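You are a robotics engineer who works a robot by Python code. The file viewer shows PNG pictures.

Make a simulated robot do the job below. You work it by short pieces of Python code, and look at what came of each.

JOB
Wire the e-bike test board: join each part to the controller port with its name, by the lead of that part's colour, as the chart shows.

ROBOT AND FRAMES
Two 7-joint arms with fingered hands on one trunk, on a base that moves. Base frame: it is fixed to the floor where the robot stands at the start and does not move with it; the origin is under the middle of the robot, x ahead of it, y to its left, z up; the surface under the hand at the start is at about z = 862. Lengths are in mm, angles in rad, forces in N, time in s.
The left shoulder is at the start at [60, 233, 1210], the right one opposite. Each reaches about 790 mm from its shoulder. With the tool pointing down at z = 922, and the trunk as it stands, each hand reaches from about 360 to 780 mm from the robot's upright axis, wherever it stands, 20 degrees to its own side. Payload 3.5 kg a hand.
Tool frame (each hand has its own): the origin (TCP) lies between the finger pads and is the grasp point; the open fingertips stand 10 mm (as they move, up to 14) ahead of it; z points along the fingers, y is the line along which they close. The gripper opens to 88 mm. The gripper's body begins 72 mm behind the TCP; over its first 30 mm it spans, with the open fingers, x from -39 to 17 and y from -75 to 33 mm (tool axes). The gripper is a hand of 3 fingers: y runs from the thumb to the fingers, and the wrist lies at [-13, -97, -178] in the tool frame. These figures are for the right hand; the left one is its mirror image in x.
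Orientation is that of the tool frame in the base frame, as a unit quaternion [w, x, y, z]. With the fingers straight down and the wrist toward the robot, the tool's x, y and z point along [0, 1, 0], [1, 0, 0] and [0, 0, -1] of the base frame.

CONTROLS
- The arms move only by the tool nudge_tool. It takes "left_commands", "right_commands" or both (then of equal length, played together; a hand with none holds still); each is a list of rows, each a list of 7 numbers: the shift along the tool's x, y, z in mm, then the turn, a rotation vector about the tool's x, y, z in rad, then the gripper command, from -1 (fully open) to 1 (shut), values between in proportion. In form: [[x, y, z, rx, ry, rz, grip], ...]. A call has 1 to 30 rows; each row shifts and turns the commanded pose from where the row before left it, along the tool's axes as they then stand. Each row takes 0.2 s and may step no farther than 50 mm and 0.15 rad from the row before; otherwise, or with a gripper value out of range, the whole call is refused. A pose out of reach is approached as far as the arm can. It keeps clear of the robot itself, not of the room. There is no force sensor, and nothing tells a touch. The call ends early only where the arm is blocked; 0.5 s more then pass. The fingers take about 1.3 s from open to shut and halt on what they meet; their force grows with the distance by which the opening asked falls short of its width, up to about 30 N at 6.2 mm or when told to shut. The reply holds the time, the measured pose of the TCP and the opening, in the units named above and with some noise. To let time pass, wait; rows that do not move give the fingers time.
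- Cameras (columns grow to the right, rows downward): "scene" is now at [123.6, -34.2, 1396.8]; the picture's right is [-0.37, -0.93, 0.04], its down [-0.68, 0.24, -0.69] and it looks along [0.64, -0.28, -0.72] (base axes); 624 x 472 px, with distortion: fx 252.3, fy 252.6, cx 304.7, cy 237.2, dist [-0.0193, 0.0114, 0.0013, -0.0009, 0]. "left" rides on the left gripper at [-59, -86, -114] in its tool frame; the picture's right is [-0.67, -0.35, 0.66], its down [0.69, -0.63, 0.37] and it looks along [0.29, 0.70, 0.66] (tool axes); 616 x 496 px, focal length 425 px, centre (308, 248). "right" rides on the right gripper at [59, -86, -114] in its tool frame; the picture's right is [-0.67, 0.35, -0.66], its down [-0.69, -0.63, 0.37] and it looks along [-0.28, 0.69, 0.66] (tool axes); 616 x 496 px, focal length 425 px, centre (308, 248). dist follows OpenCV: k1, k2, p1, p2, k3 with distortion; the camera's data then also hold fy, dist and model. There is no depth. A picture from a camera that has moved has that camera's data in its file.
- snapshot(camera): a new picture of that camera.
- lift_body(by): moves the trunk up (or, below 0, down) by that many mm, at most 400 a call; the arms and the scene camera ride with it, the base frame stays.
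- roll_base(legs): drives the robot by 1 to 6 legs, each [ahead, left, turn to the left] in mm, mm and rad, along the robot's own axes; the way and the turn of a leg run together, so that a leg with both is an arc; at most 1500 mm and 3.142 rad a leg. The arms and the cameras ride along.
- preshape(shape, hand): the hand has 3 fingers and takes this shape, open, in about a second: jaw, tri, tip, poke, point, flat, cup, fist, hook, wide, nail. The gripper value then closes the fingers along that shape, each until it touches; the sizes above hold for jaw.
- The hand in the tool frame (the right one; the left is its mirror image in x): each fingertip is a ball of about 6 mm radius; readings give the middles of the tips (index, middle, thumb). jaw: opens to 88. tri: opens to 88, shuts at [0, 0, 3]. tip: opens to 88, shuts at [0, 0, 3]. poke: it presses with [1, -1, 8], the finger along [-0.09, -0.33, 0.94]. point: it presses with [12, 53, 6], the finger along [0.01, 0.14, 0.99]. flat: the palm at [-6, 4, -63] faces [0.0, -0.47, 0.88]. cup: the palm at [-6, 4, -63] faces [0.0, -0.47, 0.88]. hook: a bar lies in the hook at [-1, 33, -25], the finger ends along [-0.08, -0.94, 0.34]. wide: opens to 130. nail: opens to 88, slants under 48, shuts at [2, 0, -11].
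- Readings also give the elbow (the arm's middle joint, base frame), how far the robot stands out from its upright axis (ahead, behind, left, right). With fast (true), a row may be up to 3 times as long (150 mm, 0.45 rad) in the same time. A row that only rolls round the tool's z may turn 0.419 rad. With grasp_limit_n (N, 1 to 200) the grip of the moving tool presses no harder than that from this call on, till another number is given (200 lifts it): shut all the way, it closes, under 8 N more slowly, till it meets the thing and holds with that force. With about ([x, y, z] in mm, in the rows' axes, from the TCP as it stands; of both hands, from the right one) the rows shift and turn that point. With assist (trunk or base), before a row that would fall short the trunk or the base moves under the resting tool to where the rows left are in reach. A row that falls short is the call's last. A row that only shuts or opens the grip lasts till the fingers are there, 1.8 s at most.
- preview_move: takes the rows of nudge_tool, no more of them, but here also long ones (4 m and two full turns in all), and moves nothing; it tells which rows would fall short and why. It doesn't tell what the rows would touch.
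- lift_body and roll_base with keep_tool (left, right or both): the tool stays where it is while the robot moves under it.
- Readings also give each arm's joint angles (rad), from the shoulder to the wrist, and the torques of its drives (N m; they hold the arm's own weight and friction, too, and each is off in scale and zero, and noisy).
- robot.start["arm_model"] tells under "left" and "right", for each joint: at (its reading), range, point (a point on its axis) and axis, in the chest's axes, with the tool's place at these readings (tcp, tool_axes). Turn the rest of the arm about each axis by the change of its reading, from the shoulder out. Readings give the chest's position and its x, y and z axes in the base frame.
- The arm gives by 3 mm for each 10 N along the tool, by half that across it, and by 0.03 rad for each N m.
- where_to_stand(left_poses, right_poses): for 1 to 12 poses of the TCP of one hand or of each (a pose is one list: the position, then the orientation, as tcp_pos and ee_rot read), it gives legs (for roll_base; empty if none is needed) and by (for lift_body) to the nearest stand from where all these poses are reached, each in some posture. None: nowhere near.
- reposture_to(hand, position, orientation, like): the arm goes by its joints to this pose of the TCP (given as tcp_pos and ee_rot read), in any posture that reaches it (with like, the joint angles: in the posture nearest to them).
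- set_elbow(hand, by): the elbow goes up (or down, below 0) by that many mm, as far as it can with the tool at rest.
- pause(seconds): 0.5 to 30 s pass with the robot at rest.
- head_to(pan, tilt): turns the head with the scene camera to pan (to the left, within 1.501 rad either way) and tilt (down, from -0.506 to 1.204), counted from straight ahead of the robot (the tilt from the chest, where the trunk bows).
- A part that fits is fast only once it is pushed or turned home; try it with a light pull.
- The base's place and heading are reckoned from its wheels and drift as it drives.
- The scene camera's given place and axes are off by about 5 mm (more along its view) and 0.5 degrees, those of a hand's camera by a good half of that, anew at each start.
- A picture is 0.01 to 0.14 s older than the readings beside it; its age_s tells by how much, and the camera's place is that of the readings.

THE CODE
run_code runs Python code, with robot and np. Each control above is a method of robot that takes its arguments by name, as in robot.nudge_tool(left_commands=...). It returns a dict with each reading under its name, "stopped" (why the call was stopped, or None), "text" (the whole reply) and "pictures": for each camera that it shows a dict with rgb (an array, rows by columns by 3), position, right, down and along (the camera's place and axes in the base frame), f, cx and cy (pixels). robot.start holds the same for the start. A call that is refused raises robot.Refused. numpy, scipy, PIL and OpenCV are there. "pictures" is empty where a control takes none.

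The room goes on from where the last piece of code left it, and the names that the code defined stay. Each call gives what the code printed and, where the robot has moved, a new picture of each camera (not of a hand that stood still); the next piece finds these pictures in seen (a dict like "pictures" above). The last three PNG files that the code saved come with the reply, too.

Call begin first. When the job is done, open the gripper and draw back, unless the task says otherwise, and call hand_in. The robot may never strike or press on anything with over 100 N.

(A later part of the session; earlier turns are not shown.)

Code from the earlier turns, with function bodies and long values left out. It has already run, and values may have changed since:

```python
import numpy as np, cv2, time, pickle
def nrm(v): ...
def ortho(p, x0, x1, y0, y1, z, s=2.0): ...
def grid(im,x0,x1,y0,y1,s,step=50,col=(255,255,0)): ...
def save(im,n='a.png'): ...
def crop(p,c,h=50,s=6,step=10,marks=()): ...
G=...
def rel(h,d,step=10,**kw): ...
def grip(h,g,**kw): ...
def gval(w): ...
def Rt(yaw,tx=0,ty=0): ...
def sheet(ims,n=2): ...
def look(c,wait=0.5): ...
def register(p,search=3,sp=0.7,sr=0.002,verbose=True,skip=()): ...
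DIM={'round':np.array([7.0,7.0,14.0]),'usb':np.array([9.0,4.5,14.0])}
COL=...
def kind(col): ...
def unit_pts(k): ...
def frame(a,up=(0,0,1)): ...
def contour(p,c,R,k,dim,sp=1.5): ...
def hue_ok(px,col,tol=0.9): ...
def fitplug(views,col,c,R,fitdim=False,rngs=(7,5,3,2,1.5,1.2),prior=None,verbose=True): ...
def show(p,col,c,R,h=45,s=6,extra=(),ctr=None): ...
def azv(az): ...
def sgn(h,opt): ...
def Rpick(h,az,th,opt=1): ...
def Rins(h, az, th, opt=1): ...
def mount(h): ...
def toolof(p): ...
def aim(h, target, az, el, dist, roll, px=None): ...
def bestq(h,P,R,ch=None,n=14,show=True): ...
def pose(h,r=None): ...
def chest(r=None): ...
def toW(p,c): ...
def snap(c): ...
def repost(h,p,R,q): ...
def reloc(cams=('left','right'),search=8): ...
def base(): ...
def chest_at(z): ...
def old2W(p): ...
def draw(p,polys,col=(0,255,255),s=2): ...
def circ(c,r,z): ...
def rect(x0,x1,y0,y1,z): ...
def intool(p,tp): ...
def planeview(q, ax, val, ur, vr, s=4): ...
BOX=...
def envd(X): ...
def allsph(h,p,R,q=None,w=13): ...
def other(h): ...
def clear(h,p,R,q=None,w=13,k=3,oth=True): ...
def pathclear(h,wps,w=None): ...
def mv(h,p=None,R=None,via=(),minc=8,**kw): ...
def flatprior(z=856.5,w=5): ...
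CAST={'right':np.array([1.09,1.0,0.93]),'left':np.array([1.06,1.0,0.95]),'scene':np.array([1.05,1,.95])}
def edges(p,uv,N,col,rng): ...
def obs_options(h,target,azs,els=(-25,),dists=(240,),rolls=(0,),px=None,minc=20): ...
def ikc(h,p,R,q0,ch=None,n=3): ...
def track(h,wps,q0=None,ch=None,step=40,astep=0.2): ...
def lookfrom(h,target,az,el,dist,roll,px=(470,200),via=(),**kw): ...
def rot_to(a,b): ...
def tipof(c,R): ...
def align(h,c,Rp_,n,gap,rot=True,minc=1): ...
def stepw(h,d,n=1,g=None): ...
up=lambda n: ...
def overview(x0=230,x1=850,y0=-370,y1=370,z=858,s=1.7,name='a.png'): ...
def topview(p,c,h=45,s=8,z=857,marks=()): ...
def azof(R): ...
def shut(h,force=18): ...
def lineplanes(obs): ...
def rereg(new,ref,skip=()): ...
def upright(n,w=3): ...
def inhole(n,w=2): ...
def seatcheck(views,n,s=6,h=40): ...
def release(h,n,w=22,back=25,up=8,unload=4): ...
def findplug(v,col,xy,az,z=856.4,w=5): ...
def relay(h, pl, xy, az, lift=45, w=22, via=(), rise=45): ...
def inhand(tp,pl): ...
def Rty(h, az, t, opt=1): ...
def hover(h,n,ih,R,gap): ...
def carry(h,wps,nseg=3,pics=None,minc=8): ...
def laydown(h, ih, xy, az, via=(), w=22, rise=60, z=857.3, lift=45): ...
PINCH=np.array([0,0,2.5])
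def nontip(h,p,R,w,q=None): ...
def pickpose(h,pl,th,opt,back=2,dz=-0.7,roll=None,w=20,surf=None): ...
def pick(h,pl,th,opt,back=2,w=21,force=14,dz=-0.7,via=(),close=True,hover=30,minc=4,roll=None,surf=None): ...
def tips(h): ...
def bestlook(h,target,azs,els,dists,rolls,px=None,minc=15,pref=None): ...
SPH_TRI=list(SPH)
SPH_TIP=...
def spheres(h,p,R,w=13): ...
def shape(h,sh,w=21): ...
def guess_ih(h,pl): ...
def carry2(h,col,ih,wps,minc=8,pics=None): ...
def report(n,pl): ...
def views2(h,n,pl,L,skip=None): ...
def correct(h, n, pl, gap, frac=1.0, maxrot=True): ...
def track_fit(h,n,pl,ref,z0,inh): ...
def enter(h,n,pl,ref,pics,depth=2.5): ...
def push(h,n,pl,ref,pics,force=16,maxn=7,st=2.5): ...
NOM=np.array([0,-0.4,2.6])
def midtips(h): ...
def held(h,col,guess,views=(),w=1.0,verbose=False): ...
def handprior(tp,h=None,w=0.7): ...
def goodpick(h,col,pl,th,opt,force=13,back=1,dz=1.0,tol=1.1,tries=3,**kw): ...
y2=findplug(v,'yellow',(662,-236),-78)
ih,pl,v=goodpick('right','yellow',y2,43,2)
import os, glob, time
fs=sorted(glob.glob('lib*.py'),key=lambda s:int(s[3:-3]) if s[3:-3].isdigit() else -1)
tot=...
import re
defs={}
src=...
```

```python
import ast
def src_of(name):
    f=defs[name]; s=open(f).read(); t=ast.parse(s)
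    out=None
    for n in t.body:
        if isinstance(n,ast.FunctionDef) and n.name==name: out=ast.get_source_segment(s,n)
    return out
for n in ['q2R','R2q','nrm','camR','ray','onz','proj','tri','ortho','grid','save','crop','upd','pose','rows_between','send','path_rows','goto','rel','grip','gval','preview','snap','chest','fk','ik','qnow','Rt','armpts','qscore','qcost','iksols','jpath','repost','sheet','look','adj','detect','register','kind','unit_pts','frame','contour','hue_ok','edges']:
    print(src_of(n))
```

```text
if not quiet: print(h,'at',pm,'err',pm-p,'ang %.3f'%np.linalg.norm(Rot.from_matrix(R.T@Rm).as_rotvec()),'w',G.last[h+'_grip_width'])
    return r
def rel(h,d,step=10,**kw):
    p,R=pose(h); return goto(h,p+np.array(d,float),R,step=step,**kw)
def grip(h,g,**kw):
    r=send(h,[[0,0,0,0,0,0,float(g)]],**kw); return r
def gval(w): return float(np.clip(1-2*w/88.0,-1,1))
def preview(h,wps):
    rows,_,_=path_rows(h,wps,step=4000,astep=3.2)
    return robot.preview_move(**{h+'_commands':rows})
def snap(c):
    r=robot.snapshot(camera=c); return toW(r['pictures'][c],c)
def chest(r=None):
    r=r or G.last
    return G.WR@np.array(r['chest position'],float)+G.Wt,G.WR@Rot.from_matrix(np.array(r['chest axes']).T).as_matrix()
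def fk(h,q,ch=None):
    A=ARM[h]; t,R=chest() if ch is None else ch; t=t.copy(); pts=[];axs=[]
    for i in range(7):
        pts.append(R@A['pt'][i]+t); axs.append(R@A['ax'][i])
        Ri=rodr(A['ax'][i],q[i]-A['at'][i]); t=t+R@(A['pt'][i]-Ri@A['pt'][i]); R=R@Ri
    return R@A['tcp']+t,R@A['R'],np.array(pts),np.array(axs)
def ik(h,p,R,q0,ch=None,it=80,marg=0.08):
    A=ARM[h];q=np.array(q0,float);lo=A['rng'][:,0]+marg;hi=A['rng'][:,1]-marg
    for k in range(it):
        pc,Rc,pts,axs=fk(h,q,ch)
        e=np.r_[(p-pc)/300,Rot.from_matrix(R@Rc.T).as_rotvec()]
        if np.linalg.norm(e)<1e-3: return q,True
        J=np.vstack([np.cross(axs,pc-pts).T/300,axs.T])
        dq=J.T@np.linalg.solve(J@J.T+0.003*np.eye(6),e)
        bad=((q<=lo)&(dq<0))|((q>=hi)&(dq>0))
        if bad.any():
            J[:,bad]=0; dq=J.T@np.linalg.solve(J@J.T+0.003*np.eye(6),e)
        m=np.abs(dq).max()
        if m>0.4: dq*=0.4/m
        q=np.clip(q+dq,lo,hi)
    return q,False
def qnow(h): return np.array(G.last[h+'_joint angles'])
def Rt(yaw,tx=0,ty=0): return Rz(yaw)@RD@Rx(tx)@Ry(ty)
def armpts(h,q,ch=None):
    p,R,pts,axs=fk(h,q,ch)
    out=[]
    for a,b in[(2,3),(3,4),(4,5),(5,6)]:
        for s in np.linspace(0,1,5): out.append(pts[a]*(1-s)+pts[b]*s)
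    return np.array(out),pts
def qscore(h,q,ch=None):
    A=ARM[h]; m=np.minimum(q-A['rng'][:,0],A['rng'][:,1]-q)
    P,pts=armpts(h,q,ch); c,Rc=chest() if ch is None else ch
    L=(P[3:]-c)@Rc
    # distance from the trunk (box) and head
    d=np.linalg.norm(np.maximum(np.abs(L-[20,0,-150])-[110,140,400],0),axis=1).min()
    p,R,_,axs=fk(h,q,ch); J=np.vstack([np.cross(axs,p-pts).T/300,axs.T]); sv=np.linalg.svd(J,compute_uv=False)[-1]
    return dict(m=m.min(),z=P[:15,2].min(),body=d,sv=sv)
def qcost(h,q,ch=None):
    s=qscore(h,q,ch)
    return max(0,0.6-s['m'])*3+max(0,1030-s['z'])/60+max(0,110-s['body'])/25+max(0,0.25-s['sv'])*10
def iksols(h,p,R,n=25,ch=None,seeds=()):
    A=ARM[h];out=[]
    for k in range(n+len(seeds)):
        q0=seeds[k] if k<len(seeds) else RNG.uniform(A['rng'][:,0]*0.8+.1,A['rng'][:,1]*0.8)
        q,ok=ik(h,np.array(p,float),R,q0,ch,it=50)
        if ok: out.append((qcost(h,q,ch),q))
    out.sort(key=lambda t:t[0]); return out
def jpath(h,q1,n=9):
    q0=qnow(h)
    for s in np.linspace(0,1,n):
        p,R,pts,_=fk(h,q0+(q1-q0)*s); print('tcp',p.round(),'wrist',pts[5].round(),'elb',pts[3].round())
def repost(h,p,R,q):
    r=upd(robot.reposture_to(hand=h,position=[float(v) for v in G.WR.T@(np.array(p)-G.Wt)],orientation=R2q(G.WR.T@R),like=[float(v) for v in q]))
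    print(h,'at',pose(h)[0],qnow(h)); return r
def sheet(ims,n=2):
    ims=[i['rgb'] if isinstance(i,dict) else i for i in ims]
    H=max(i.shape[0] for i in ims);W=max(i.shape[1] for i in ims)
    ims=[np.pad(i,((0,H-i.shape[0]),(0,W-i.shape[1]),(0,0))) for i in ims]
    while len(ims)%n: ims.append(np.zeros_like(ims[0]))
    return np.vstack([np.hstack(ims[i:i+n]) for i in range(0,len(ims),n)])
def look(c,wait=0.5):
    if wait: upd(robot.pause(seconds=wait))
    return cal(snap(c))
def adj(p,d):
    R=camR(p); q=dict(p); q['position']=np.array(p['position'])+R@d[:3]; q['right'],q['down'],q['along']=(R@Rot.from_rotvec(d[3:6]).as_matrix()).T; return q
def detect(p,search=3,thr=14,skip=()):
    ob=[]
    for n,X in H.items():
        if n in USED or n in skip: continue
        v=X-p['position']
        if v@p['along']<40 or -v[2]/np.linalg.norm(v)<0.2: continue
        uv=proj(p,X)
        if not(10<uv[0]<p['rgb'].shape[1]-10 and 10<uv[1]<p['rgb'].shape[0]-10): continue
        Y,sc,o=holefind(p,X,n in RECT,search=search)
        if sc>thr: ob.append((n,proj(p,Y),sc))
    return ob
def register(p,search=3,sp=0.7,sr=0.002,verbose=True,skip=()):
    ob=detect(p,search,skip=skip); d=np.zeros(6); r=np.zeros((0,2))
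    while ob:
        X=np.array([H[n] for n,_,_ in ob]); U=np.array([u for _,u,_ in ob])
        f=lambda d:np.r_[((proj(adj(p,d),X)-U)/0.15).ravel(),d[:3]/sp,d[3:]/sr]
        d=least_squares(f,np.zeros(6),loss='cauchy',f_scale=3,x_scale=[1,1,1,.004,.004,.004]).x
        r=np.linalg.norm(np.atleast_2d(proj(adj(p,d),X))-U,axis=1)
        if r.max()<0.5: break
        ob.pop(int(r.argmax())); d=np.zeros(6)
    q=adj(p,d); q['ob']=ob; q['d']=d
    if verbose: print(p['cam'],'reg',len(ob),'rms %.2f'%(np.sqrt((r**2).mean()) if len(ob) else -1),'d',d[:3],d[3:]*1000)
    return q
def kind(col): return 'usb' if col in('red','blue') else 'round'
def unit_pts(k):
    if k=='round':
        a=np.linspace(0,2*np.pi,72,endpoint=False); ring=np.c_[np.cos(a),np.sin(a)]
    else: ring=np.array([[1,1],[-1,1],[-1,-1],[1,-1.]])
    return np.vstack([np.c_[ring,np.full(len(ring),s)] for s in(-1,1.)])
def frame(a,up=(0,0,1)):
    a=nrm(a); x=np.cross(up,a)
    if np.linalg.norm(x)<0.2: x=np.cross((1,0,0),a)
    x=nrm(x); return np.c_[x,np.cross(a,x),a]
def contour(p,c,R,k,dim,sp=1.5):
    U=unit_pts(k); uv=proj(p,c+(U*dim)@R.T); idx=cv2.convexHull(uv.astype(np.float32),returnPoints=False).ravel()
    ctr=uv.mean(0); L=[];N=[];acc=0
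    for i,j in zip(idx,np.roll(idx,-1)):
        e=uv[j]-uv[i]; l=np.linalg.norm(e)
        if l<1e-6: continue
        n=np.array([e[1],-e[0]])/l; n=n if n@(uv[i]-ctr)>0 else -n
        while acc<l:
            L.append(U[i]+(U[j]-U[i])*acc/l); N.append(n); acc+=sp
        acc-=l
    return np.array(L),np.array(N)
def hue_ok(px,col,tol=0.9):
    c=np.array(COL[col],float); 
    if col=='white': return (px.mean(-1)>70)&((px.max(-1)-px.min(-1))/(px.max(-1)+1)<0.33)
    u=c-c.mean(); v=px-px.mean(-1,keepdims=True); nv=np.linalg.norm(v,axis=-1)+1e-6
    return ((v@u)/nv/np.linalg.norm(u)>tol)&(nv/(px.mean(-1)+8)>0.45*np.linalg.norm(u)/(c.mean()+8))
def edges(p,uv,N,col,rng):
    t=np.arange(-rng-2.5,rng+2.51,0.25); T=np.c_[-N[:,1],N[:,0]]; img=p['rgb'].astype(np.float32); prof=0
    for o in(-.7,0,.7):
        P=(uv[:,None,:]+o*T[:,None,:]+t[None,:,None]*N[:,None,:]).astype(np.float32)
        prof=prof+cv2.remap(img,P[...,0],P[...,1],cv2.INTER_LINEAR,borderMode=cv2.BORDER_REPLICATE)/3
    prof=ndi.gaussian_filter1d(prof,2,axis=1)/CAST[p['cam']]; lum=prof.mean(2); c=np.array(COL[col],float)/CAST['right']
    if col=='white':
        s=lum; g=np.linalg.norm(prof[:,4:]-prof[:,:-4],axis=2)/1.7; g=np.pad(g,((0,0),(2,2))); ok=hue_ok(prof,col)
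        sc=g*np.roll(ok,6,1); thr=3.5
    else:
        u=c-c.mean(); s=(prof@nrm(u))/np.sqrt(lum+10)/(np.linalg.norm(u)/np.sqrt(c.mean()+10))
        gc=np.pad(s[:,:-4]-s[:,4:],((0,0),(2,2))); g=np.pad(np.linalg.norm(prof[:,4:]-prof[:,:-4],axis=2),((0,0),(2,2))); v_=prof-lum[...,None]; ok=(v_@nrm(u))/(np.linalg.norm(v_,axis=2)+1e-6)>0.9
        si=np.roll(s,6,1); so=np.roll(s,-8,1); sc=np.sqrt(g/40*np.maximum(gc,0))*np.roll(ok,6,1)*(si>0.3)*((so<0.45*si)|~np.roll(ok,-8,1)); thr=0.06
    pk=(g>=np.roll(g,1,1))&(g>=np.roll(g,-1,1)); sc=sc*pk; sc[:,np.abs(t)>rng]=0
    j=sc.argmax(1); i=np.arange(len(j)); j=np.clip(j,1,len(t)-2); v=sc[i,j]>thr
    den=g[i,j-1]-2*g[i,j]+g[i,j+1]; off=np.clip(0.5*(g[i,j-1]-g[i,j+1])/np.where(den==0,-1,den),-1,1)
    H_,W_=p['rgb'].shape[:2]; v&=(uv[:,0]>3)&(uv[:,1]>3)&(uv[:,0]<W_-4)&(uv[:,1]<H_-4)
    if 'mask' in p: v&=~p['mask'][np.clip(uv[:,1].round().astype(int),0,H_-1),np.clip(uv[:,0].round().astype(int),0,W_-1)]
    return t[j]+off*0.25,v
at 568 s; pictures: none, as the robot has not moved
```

```python
for n in ['fitplug','show','azv','sgn','Rpick','Rins','mount','toolof','aim','track','chest_at','bestq','toW','reloc','base','intool','planeview','spheres','envd','allsph','other','clear','pathclear','mv','flatprior','obs_options','ikc','lookfrom','rot_to','tipof','stepw','overview','topview']:
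    print(src_of(n))
```

```text
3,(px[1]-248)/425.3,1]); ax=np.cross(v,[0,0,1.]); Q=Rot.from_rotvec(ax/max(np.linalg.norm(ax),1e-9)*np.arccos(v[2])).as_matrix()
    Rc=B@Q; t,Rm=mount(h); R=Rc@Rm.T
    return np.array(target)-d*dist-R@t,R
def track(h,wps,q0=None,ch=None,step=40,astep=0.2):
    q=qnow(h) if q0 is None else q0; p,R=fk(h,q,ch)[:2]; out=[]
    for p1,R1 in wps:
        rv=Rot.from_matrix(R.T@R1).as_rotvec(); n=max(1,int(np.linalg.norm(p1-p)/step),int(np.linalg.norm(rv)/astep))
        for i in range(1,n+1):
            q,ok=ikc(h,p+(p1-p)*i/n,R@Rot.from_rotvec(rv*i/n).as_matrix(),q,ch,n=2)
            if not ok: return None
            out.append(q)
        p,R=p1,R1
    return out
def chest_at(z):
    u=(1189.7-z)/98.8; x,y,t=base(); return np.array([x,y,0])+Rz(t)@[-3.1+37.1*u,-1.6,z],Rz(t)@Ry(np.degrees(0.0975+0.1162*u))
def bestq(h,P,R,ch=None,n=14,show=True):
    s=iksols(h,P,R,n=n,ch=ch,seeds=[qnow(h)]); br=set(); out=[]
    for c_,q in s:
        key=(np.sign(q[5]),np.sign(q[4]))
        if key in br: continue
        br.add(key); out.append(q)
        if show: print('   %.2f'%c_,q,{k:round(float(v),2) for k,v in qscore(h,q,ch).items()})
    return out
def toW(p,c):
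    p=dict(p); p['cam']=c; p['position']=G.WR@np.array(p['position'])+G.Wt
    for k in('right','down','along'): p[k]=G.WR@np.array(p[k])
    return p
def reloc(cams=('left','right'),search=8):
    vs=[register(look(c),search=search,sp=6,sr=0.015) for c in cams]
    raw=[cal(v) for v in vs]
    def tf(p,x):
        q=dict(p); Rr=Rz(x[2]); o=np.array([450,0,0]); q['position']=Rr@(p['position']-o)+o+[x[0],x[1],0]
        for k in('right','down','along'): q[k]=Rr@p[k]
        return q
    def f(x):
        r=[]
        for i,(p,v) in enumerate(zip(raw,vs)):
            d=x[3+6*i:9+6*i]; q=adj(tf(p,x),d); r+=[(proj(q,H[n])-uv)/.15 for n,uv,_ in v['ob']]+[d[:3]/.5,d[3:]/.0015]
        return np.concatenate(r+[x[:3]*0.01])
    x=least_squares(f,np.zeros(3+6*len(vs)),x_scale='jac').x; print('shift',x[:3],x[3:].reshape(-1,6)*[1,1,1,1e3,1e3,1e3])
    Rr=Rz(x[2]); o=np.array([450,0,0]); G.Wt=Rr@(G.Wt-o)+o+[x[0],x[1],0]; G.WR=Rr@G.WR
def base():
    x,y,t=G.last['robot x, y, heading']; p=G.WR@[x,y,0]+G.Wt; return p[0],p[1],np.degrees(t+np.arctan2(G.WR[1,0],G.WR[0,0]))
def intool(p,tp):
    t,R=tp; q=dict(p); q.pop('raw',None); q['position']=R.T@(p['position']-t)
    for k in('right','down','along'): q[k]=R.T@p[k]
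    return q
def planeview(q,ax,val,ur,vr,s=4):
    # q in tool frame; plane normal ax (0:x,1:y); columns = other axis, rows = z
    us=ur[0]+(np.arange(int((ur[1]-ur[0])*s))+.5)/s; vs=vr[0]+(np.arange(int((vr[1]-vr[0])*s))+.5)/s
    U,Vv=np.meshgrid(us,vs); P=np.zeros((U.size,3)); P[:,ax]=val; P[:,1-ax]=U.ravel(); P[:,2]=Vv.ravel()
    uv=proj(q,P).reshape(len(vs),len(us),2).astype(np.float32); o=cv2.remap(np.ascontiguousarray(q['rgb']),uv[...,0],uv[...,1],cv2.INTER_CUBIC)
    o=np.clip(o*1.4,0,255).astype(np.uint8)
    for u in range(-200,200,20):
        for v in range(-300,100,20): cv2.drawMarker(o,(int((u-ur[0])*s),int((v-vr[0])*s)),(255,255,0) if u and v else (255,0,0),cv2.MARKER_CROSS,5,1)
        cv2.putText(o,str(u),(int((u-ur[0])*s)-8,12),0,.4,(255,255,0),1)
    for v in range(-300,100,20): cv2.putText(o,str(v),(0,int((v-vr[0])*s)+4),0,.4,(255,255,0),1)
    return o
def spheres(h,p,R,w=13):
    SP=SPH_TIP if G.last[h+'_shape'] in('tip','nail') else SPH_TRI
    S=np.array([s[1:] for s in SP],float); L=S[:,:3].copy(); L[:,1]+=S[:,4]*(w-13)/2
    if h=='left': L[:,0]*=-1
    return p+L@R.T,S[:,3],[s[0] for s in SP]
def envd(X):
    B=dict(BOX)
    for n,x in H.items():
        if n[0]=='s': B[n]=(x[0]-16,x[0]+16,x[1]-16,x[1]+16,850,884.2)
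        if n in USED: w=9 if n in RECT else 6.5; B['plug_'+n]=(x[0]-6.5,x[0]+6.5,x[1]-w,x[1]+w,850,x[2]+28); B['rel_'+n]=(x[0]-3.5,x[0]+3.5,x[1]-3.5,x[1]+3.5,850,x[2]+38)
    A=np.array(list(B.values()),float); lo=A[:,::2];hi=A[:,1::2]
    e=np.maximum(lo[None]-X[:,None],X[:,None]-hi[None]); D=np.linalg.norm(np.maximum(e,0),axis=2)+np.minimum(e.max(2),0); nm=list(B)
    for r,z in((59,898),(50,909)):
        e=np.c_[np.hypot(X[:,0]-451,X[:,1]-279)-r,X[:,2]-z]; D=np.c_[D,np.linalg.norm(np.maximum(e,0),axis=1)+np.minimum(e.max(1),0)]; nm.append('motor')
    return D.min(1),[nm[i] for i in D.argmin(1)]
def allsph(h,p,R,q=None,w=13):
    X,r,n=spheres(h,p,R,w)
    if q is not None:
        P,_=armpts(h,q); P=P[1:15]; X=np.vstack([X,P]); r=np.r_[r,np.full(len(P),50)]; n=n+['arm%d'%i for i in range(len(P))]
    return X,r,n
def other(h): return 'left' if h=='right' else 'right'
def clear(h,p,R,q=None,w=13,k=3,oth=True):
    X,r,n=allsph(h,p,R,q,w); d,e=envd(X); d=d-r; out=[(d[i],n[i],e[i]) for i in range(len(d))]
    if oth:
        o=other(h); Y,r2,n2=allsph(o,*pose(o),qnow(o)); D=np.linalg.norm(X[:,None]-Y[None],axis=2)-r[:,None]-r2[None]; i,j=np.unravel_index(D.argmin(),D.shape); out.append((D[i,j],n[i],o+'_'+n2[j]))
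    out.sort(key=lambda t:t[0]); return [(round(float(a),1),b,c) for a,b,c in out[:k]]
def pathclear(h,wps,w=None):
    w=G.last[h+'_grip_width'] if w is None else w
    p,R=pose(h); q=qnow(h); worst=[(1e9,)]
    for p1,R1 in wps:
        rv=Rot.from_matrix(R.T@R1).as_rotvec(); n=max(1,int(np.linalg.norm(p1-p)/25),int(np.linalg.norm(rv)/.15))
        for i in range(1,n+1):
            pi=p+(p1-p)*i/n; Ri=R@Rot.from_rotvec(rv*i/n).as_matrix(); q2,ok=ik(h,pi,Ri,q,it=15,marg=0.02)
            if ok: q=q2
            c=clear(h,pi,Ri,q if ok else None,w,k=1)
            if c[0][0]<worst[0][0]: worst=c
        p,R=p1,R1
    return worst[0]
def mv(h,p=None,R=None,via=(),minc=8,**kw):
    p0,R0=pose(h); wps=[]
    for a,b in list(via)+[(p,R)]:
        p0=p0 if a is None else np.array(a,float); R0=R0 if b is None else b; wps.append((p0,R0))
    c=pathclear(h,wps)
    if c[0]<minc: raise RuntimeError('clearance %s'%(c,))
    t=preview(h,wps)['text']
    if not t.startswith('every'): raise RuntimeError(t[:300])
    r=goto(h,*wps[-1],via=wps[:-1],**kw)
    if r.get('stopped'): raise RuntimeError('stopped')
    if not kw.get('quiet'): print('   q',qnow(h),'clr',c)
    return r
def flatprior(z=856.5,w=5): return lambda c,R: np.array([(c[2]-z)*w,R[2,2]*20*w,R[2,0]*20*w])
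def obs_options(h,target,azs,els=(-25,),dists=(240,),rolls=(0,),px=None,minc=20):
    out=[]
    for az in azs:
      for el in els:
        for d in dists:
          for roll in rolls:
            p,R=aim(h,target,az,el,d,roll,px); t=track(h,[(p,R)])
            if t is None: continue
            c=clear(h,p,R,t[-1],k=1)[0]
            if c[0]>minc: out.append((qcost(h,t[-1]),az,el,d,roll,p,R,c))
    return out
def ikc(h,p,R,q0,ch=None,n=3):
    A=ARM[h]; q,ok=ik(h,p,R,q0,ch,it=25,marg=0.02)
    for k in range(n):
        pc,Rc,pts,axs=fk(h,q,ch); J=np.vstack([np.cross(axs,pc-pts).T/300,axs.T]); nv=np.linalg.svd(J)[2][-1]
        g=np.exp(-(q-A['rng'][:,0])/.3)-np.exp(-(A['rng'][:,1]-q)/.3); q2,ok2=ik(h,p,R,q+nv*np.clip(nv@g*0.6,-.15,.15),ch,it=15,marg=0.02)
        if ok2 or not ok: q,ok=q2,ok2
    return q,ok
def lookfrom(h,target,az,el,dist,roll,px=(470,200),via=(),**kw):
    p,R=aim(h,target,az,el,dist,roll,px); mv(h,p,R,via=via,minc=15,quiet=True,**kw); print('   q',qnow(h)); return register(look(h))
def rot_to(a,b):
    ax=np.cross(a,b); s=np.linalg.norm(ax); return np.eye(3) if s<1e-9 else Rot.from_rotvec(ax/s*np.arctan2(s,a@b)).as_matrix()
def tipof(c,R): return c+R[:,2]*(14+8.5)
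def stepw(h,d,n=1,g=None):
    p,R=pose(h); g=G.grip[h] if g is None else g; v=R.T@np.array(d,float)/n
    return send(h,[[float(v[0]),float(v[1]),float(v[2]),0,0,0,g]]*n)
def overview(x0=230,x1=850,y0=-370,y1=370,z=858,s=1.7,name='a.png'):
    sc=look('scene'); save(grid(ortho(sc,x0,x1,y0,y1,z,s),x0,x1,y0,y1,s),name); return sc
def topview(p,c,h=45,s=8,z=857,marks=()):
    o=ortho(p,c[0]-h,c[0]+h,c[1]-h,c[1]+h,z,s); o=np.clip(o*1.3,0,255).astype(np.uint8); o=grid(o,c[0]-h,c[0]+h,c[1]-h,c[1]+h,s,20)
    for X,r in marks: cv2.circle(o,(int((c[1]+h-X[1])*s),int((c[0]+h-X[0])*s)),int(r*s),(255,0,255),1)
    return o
at 568 s; pictures: none, as the robot has not moved
```

```python
for n in ['azof','pickpose','pick','shut','rereg','upright','inhole','seatcheck','release','nontip','findplug','relay','handprior','inhand','Rty','hover','tips','carry','laydown','bestlook','shape','midtips','held','guess_ih','carry2','report','views2','correct','track_fit','enter','push','goodpick']:
    print(src_of(n))
```

```text
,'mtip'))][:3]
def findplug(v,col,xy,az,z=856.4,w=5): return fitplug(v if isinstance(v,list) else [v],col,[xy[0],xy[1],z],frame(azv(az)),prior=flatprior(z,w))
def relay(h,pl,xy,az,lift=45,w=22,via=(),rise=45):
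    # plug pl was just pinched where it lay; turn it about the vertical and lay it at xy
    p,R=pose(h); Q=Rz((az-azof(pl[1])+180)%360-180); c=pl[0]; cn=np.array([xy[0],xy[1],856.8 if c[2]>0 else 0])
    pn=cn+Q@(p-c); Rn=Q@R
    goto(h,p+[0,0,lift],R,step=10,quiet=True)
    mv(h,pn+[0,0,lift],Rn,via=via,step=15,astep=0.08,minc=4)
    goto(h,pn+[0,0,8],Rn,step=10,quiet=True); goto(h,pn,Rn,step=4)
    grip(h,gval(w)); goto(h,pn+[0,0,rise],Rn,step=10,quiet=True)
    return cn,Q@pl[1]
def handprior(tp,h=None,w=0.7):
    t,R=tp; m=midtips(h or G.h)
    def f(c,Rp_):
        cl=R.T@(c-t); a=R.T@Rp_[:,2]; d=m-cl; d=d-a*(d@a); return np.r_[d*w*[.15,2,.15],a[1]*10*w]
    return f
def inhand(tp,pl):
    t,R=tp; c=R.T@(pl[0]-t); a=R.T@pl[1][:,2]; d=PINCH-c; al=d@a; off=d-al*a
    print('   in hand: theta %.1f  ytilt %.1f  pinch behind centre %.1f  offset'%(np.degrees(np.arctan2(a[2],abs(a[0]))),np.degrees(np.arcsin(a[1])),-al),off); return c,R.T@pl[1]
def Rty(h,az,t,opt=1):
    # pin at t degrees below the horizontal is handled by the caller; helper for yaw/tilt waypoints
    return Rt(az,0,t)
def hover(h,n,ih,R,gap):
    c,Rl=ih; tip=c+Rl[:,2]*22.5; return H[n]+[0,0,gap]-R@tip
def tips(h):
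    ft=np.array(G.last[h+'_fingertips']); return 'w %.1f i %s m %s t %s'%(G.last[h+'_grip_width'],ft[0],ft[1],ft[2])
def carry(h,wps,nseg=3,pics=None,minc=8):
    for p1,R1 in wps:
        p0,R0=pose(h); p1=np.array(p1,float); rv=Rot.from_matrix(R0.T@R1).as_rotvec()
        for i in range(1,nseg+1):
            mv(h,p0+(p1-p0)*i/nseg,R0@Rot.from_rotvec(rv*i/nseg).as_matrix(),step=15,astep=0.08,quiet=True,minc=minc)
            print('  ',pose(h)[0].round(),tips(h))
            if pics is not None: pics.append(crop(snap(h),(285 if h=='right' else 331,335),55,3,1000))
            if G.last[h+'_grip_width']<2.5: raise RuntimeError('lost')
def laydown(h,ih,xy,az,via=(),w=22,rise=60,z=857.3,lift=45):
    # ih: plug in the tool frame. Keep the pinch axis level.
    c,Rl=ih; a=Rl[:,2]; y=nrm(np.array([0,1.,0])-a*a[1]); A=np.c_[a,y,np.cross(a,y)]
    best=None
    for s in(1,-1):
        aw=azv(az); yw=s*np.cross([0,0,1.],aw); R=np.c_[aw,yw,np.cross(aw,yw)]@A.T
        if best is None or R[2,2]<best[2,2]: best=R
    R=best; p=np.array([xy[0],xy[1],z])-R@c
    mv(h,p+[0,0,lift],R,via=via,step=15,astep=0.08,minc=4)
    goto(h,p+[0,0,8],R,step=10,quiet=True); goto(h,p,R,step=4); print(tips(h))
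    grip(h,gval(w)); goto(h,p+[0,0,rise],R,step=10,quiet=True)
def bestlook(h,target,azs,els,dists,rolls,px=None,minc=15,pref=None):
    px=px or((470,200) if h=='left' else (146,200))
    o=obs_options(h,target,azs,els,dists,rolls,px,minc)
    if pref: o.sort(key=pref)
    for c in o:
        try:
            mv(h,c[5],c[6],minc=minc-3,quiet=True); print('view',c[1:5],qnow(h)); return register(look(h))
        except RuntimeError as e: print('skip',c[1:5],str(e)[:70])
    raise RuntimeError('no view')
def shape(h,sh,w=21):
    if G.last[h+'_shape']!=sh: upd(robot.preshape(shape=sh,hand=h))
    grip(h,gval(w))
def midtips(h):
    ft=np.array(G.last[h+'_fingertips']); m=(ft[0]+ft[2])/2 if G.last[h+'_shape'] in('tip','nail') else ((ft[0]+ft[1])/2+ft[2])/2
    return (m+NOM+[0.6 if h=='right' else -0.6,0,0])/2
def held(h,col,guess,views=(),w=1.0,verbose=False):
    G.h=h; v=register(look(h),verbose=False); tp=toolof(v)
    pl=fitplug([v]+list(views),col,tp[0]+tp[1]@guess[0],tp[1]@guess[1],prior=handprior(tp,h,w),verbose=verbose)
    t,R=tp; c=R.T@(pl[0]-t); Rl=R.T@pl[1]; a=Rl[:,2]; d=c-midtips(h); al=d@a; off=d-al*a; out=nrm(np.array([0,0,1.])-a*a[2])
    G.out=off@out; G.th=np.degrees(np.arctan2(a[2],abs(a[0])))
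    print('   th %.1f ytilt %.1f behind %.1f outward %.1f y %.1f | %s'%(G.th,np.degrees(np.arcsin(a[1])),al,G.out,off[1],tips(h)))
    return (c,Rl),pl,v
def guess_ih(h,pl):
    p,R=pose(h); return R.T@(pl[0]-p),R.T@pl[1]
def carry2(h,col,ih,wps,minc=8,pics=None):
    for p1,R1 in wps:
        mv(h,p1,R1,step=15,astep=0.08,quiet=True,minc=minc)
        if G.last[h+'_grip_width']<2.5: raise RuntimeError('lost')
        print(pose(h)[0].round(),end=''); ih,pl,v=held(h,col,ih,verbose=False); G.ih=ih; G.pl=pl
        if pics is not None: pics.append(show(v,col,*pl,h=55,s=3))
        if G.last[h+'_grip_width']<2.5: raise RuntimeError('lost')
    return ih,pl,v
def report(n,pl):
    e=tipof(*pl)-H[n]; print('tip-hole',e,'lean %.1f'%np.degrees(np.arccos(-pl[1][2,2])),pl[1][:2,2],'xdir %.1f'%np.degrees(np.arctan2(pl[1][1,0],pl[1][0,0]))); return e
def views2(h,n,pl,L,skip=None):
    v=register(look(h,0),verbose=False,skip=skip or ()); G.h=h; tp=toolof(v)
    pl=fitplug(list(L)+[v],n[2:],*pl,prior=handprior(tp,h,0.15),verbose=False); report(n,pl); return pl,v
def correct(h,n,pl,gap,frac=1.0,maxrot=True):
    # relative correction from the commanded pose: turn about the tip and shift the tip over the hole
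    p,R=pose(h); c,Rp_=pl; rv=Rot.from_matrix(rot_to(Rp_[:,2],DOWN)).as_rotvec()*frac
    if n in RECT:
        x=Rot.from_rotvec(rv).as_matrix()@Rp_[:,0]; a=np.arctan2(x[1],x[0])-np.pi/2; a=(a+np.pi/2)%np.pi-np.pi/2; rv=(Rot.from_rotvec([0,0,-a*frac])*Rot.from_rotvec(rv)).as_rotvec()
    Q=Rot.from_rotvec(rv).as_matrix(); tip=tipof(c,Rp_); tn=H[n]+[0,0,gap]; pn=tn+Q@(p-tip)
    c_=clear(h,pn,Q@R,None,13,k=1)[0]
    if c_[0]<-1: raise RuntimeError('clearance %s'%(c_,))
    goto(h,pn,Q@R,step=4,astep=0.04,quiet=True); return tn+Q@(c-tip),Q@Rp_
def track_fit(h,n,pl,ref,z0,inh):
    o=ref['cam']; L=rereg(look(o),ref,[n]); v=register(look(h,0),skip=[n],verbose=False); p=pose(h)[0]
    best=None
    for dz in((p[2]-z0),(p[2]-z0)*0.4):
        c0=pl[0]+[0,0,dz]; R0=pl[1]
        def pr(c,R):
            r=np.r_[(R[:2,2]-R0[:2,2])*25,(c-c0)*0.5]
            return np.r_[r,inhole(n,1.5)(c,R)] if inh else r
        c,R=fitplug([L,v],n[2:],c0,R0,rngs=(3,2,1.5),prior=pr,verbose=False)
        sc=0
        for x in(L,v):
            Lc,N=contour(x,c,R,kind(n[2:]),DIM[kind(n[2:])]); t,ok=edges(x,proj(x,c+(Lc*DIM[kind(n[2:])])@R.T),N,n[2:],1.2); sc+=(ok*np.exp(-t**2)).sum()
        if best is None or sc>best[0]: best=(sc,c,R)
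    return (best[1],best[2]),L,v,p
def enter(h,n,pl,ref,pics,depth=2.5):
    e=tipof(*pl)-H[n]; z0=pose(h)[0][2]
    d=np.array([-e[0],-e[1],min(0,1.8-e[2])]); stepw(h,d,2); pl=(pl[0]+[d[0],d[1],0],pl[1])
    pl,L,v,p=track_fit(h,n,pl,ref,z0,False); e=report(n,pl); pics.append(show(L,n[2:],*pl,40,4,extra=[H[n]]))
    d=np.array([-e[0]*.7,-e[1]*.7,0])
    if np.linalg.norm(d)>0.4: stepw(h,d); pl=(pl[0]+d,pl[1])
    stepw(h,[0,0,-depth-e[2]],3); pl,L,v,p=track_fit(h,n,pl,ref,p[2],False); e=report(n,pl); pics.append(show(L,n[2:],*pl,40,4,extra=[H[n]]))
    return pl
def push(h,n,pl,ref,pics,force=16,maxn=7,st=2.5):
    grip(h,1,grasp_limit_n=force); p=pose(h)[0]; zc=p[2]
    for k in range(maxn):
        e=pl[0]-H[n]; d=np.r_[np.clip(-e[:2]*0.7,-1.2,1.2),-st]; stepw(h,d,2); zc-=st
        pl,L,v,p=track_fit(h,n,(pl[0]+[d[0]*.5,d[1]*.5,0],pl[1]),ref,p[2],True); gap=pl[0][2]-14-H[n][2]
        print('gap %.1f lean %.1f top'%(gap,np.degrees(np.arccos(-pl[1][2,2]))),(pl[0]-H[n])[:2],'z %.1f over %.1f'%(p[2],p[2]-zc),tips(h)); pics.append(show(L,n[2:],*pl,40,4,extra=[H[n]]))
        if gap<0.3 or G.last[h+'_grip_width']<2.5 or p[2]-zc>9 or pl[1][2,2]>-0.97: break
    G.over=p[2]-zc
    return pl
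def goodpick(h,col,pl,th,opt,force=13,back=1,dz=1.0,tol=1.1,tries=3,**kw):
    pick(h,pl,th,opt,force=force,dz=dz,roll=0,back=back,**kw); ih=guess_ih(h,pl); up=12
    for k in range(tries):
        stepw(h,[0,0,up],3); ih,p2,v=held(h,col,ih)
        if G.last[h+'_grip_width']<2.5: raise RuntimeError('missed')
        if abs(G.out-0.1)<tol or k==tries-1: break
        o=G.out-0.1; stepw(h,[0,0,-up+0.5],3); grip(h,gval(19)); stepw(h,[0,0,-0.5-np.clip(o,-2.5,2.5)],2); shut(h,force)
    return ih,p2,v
at 568 s; pictures: none, as the robot has not moved
```

```python
for n in ['camR','onz','proj','tri','ortho','grid','save','crop','upd','pose','rows_between','send','path_rows','goto','fitplug','show','azv','sgn','Rpick','Rins','mount','toolof','aim']:
    print(src_of(n))
```

```text
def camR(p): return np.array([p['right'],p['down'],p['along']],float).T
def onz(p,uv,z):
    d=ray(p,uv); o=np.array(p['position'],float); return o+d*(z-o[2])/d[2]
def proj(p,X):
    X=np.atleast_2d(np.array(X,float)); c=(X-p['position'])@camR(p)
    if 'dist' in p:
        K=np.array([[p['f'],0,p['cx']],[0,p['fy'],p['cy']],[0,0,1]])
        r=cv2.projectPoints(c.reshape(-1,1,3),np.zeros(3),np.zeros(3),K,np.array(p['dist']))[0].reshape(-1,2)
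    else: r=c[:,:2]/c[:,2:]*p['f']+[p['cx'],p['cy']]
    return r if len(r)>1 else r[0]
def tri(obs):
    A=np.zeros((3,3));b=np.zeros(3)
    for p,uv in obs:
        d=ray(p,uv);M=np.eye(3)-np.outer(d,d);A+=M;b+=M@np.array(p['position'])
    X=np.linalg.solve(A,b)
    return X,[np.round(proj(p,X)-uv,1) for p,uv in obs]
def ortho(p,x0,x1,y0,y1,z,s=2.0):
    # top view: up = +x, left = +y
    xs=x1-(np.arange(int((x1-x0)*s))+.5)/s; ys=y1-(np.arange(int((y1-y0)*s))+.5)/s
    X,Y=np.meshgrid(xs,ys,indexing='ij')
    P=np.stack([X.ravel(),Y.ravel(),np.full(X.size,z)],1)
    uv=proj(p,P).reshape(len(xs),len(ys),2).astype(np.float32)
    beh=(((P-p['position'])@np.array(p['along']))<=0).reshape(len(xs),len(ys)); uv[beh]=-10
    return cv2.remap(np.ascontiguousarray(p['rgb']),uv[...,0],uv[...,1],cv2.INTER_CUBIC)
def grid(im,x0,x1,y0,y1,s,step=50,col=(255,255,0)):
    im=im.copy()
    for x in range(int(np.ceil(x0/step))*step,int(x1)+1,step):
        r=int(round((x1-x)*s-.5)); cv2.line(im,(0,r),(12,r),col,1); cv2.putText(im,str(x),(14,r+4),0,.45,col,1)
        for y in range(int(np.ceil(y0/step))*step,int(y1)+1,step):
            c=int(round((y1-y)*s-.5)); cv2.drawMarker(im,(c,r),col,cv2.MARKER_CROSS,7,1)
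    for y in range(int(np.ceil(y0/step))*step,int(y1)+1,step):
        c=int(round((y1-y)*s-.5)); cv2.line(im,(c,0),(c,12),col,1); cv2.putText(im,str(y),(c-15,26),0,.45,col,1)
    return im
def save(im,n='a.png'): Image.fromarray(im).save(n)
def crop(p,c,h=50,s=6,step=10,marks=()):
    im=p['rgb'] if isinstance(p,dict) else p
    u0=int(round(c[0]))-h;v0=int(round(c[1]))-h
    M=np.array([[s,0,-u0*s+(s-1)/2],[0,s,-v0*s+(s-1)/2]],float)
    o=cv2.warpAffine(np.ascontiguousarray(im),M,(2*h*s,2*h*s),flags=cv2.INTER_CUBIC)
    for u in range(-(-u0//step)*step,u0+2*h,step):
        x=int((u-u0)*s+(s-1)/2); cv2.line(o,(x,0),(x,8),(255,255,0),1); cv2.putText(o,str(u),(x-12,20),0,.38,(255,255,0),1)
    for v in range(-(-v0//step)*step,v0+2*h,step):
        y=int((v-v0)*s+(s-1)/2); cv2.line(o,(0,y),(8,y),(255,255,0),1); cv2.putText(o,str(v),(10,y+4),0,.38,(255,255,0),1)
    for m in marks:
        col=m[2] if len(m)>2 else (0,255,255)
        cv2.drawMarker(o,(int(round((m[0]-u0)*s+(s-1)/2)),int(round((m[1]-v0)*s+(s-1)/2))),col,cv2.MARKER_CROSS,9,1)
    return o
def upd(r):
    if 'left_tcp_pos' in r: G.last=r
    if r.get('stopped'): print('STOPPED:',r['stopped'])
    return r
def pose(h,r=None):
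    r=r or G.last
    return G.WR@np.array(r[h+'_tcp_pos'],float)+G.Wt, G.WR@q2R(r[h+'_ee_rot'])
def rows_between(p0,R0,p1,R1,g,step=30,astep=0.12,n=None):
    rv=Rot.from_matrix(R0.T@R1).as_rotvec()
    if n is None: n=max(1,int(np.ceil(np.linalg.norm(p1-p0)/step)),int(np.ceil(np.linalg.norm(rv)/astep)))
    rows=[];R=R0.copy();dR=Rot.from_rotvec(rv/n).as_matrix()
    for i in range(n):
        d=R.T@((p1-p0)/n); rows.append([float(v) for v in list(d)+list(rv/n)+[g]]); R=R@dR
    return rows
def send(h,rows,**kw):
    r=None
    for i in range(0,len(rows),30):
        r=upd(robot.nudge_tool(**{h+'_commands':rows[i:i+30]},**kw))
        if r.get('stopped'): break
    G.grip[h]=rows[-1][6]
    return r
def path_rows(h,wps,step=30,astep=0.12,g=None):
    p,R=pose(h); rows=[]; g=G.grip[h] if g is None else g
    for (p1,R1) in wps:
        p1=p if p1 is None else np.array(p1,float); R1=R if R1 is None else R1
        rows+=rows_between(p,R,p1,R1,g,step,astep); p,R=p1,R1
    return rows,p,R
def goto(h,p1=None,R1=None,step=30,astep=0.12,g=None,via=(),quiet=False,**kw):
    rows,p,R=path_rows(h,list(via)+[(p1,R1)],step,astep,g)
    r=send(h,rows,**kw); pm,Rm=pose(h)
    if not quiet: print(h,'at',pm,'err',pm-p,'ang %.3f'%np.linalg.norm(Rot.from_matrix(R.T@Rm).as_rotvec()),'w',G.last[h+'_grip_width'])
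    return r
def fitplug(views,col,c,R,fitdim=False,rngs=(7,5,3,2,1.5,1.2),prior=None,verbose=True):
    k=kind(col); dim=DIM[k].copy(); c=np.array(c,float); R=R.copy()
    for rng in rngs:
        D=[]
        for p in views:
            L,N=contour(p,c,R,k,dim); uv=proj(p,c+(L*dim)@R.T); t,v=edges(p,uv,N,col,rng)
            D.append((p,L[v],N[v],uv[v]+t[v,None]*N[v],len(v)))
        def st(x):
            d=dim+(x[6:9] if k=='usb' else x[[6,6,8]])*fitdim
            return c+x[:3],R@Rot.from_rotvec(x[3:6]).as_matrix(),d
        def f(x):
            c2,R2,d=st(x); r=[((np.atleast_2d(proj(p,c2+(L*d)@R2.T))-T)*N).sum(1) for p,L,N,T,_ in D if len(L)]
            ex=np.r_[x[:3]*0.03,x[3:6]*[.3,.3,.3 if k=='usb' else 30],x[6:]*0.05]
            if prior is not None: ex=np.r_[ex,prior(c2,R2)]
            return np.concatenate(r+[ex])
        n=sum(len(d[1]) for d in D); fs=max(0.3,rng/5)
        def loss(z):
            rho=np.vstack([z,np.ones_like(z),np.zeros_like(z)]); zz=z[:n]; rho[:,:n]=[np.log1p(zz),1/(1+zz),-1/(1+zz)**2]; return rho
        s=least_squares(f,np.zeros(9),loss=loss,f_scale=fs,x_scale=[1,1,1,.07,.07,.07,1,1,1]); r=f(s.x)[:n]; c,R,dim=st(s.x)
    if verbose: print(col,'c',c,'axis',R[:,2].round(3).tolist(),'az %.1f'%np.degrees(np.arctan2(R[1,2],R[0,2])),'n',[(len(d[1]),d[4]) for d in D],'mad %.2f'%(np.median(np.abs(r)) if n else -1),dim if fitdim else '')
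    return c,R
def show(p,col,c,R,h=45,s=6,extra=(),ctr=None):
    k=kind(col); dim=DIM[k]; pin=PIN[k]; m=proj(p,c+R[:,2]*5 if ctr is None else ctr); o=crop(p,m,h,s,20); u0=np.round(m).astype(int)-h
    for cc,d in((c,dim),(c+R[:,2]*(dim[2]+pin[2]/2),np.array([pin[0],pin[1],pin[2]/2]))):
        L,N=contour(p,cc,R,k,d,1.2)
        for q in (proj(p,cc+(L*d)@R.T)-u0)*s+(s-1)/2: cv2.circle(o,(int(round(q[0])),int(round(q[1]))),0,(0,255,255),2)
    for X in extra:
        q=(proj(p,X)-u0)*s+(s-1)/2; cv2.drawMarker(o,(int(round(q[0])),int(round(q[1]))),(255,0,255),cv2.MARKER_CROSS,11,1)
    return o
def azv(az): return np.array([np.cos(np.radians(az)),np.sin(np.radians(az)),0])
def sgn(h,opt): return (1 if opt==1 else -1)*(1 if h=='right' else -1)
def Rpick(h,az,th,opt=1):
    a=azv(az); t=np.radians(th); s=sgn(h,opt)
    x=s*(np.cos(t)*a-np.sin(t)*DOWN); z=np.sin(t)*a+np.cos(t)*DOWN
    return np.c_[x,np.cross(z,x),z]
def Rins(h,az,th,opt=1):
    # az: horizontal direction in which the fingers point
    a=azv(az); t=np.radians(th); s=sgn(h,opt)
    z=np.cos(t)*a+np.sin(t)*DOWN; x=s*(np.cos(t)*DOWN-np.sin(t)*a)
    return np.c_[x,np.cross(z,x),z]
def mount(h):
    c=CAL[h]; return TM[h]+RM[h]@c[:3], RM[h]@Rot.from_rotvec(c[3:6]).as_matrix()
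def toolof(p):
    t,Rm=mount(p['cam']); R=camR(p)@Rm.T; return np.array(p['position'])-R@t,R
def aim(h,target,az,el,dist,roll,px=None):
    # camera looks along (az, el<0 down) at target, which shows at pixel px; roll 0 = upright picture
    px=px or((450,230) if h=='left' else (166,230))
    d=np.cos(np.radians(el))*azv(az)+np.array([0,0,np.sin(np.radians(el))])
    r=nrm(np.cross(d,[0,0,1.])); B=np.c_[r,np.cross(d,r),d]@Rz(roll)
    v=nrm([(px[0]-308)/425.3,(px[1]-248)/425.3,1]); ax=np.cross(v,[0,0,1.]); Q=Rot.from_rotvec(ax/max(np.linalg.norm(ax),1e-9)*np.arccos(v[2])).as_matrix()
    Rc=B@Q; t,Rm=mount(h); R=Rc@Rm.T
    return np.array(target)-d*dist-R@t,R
at 568 s; pictures: none, as the robot has not moved
```

```python
for n in ['azof','pickpose','pick','shut','rereg','upright','inhole','seatcheck','release','nontip']:
    print(src_of(n))
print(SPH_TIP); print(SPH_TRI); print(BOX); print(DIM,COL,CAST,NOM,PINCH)
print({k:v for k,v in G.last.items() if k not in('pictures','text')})
```

```text
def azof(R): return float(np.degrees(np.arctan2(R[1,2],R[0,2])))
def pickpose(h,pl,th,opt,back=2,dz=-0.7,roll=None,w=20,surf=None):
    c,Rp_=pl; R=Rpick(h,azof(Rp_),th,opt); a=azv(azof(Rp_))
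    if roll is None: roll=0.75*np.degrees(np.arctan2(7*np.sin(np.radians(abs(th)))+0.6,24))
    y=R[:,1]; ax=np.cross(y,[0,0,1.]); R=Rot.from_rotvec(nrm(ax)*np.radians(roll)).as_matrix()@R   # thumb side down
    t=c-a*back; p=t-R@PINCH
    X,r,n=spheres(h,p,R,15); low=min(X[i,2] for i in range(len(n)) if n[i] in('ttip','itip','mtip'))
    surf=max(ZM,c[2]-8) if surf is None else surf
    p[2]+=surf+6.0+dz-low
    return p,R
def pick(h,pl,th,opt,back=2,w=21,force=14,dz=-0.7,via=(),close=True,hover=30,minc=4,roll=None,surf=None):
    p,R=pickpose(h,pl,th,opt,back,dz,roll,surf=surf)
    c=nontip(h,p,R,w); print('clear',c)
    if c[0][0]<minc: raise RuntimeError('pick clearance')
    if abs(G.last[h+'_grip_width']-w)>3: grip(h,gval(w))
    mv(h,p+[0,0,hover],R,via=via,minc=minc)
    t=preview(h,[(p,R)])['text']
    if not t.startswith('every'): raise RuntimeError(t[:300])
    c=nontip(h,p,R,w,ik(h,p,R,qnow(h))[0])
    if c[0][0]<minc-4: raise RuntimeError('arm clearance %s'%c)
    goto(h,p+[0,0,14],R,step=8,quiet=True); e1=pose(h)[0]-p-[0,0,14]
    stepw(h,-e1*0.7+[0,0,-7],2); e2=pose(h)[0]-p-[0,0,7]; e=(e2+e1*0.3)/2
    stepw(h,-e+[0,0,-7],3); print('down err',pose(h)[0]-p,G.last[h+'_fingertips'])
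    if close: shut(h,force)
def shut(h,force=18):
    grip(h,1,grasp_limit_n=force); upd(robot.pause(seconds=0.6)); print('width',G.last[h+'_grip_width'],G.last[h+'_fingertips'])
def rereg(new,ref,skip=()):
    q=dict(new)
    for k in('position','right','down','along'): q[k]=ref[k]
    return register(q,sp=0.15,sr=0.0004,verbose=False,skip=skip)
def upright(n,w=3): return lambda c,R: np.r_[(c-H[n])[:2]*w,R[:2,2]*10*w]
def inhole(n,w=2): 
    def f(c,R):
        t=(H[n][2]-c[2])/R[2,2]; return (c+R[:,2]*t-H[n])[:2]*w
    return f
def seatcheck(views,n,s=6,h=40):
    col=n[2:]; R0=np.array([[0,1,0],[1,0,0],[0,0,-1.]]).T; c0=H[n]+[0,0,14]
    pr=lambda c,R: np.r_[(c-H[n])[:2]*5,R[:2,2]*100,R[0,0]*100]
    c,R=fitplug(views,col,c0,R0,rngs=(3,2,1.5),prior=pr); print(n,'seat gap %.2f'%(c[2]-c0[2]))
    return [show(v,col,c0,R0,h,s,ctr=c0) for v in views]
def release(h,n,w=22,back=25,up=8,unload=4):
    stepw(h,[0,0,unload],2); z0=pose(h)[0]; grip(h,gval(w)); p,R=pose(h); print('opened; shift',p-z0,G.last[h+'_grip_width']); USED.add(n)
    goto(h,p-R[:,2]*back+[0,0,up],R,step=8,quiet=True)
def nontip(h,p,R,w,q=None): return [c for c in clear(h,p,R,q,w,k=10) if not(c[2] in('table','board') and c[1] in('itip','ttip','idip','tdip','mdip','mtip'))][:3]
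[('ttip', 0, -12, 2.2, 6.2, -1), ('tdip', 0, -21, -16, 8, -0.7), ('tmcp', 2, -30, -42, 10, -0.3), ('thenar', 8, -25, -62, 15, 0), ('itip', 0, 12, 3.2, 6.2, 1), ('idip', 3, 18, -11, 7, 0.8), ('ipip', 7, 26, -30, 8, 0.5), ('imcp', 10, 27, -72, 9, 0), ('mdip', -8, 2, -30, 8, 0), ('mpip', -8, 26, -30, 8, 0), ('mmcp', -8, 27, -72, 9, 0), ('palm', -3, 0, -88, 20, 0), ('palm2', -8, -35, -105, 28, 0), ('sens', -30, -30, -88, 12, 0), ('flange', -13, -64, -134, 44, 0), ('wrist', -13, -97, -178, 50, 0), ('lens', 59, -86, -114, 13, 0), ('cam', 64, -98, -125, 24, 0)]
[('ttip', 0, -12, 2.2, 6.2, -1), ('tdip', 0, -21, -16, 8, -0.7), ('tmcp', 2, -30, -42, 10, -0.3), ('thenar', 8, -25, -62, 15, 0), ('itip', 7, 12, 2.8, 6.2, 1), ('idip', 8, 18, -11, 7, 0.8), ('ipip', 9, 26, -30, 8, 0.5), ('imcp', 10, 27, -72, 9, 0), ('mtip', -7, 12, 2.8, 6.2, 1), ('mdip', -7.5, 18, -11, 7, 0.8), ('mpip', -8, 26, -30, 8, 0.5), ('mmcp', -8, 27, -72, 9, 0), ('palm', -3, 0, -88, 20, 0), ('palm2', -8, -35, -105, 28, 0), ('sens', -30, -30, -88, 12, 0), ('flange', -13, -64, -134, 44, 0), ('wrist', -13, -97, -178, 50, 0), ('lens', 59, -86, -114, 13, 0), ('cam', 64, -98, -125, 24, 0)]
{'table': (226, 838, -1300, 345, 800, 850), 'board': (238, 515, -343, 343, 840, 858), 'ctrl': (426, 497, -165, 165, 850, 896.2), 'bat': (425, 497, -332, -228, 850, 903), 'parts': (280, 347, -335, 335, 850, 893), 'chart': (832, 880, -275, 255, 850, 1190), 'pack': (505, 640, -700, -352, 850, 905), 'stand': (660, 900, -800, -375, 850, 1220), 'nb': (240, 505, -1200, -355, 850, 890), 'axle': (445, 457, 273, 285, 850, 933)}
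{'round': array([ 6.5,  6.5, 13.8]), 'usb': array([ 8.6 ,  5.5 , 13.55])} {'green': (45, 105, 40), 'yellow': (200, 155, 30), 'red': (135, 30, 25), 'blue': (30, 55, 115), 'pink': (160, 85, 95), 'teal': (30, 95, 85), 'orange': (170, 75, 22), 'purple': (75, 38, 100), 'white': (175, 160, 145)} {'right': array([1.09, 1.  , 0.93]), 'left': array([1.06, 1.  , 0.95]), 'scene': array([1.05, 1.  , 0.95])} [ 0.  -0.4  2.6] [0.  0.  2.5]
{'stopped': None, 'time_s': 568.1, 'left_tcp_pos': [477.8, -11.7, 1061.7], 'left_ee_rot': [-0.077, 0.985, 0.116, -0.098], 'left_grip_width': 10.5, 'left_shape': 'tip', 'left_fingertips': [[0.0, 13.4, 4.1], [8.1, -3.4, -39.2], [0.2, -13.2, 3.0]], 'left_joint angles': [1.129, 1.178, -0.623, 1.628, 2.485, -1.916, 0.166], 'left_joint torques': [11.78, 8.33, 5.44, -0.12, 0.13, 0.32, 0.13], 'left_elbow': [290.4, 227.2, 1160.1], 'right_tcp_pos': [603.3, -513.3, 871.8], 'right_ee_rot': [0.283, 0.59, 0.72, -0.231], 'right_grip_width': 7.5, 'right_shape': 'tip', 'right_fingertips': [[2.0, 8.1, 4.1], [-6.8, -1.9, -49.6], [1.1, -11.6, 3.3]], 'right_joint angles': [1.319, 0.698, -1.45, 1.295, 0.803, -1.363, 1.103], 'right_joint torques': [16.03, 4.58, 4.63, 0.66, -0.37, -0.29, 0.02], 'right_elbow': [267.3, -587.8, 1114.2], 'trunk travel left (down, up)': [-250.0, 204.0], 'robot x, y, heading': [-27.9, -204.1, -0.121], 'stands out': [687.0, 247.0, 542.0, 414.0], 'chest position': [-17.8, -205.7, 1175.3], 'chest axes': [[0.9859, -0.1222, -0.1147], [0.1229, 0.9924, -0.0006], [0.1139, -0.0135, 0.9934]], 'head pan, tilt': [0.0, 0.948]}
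at 568 s; pictures: none, as the robot has not moved
```

```python
sc=overview()
v=look('right'); l=look('left')
save(sheet([np.clip(v['rgb']*1.5,0,255).astype(np.uint8),l['rgb']]),'b.png')
save(np.clip(crop(v,(290,330),90,5,20)*1.6,0,255).astype(np.uint8),'c.png')
print(tips('right'),pose('right'),base())
```

```text
w 7.5 i [2.  8.1 4.1] m [ -6.8  -1.9 -49.6] t [  1.1 -11.6   3.3] (array([ 661.14, -234.47,  871.9 ]), array([[-0.24,  0.95,  0.22],
       [ 0.69,  0.32, -0.64],
       [-0.68,  0.  , -0.73]])) (np.float64(-4.864818016523618), np.float64(-9.853965529259511), np.float64(0.5281692955533313))
at 570 s; pictures: scene, a.png, b.png, c.png
```

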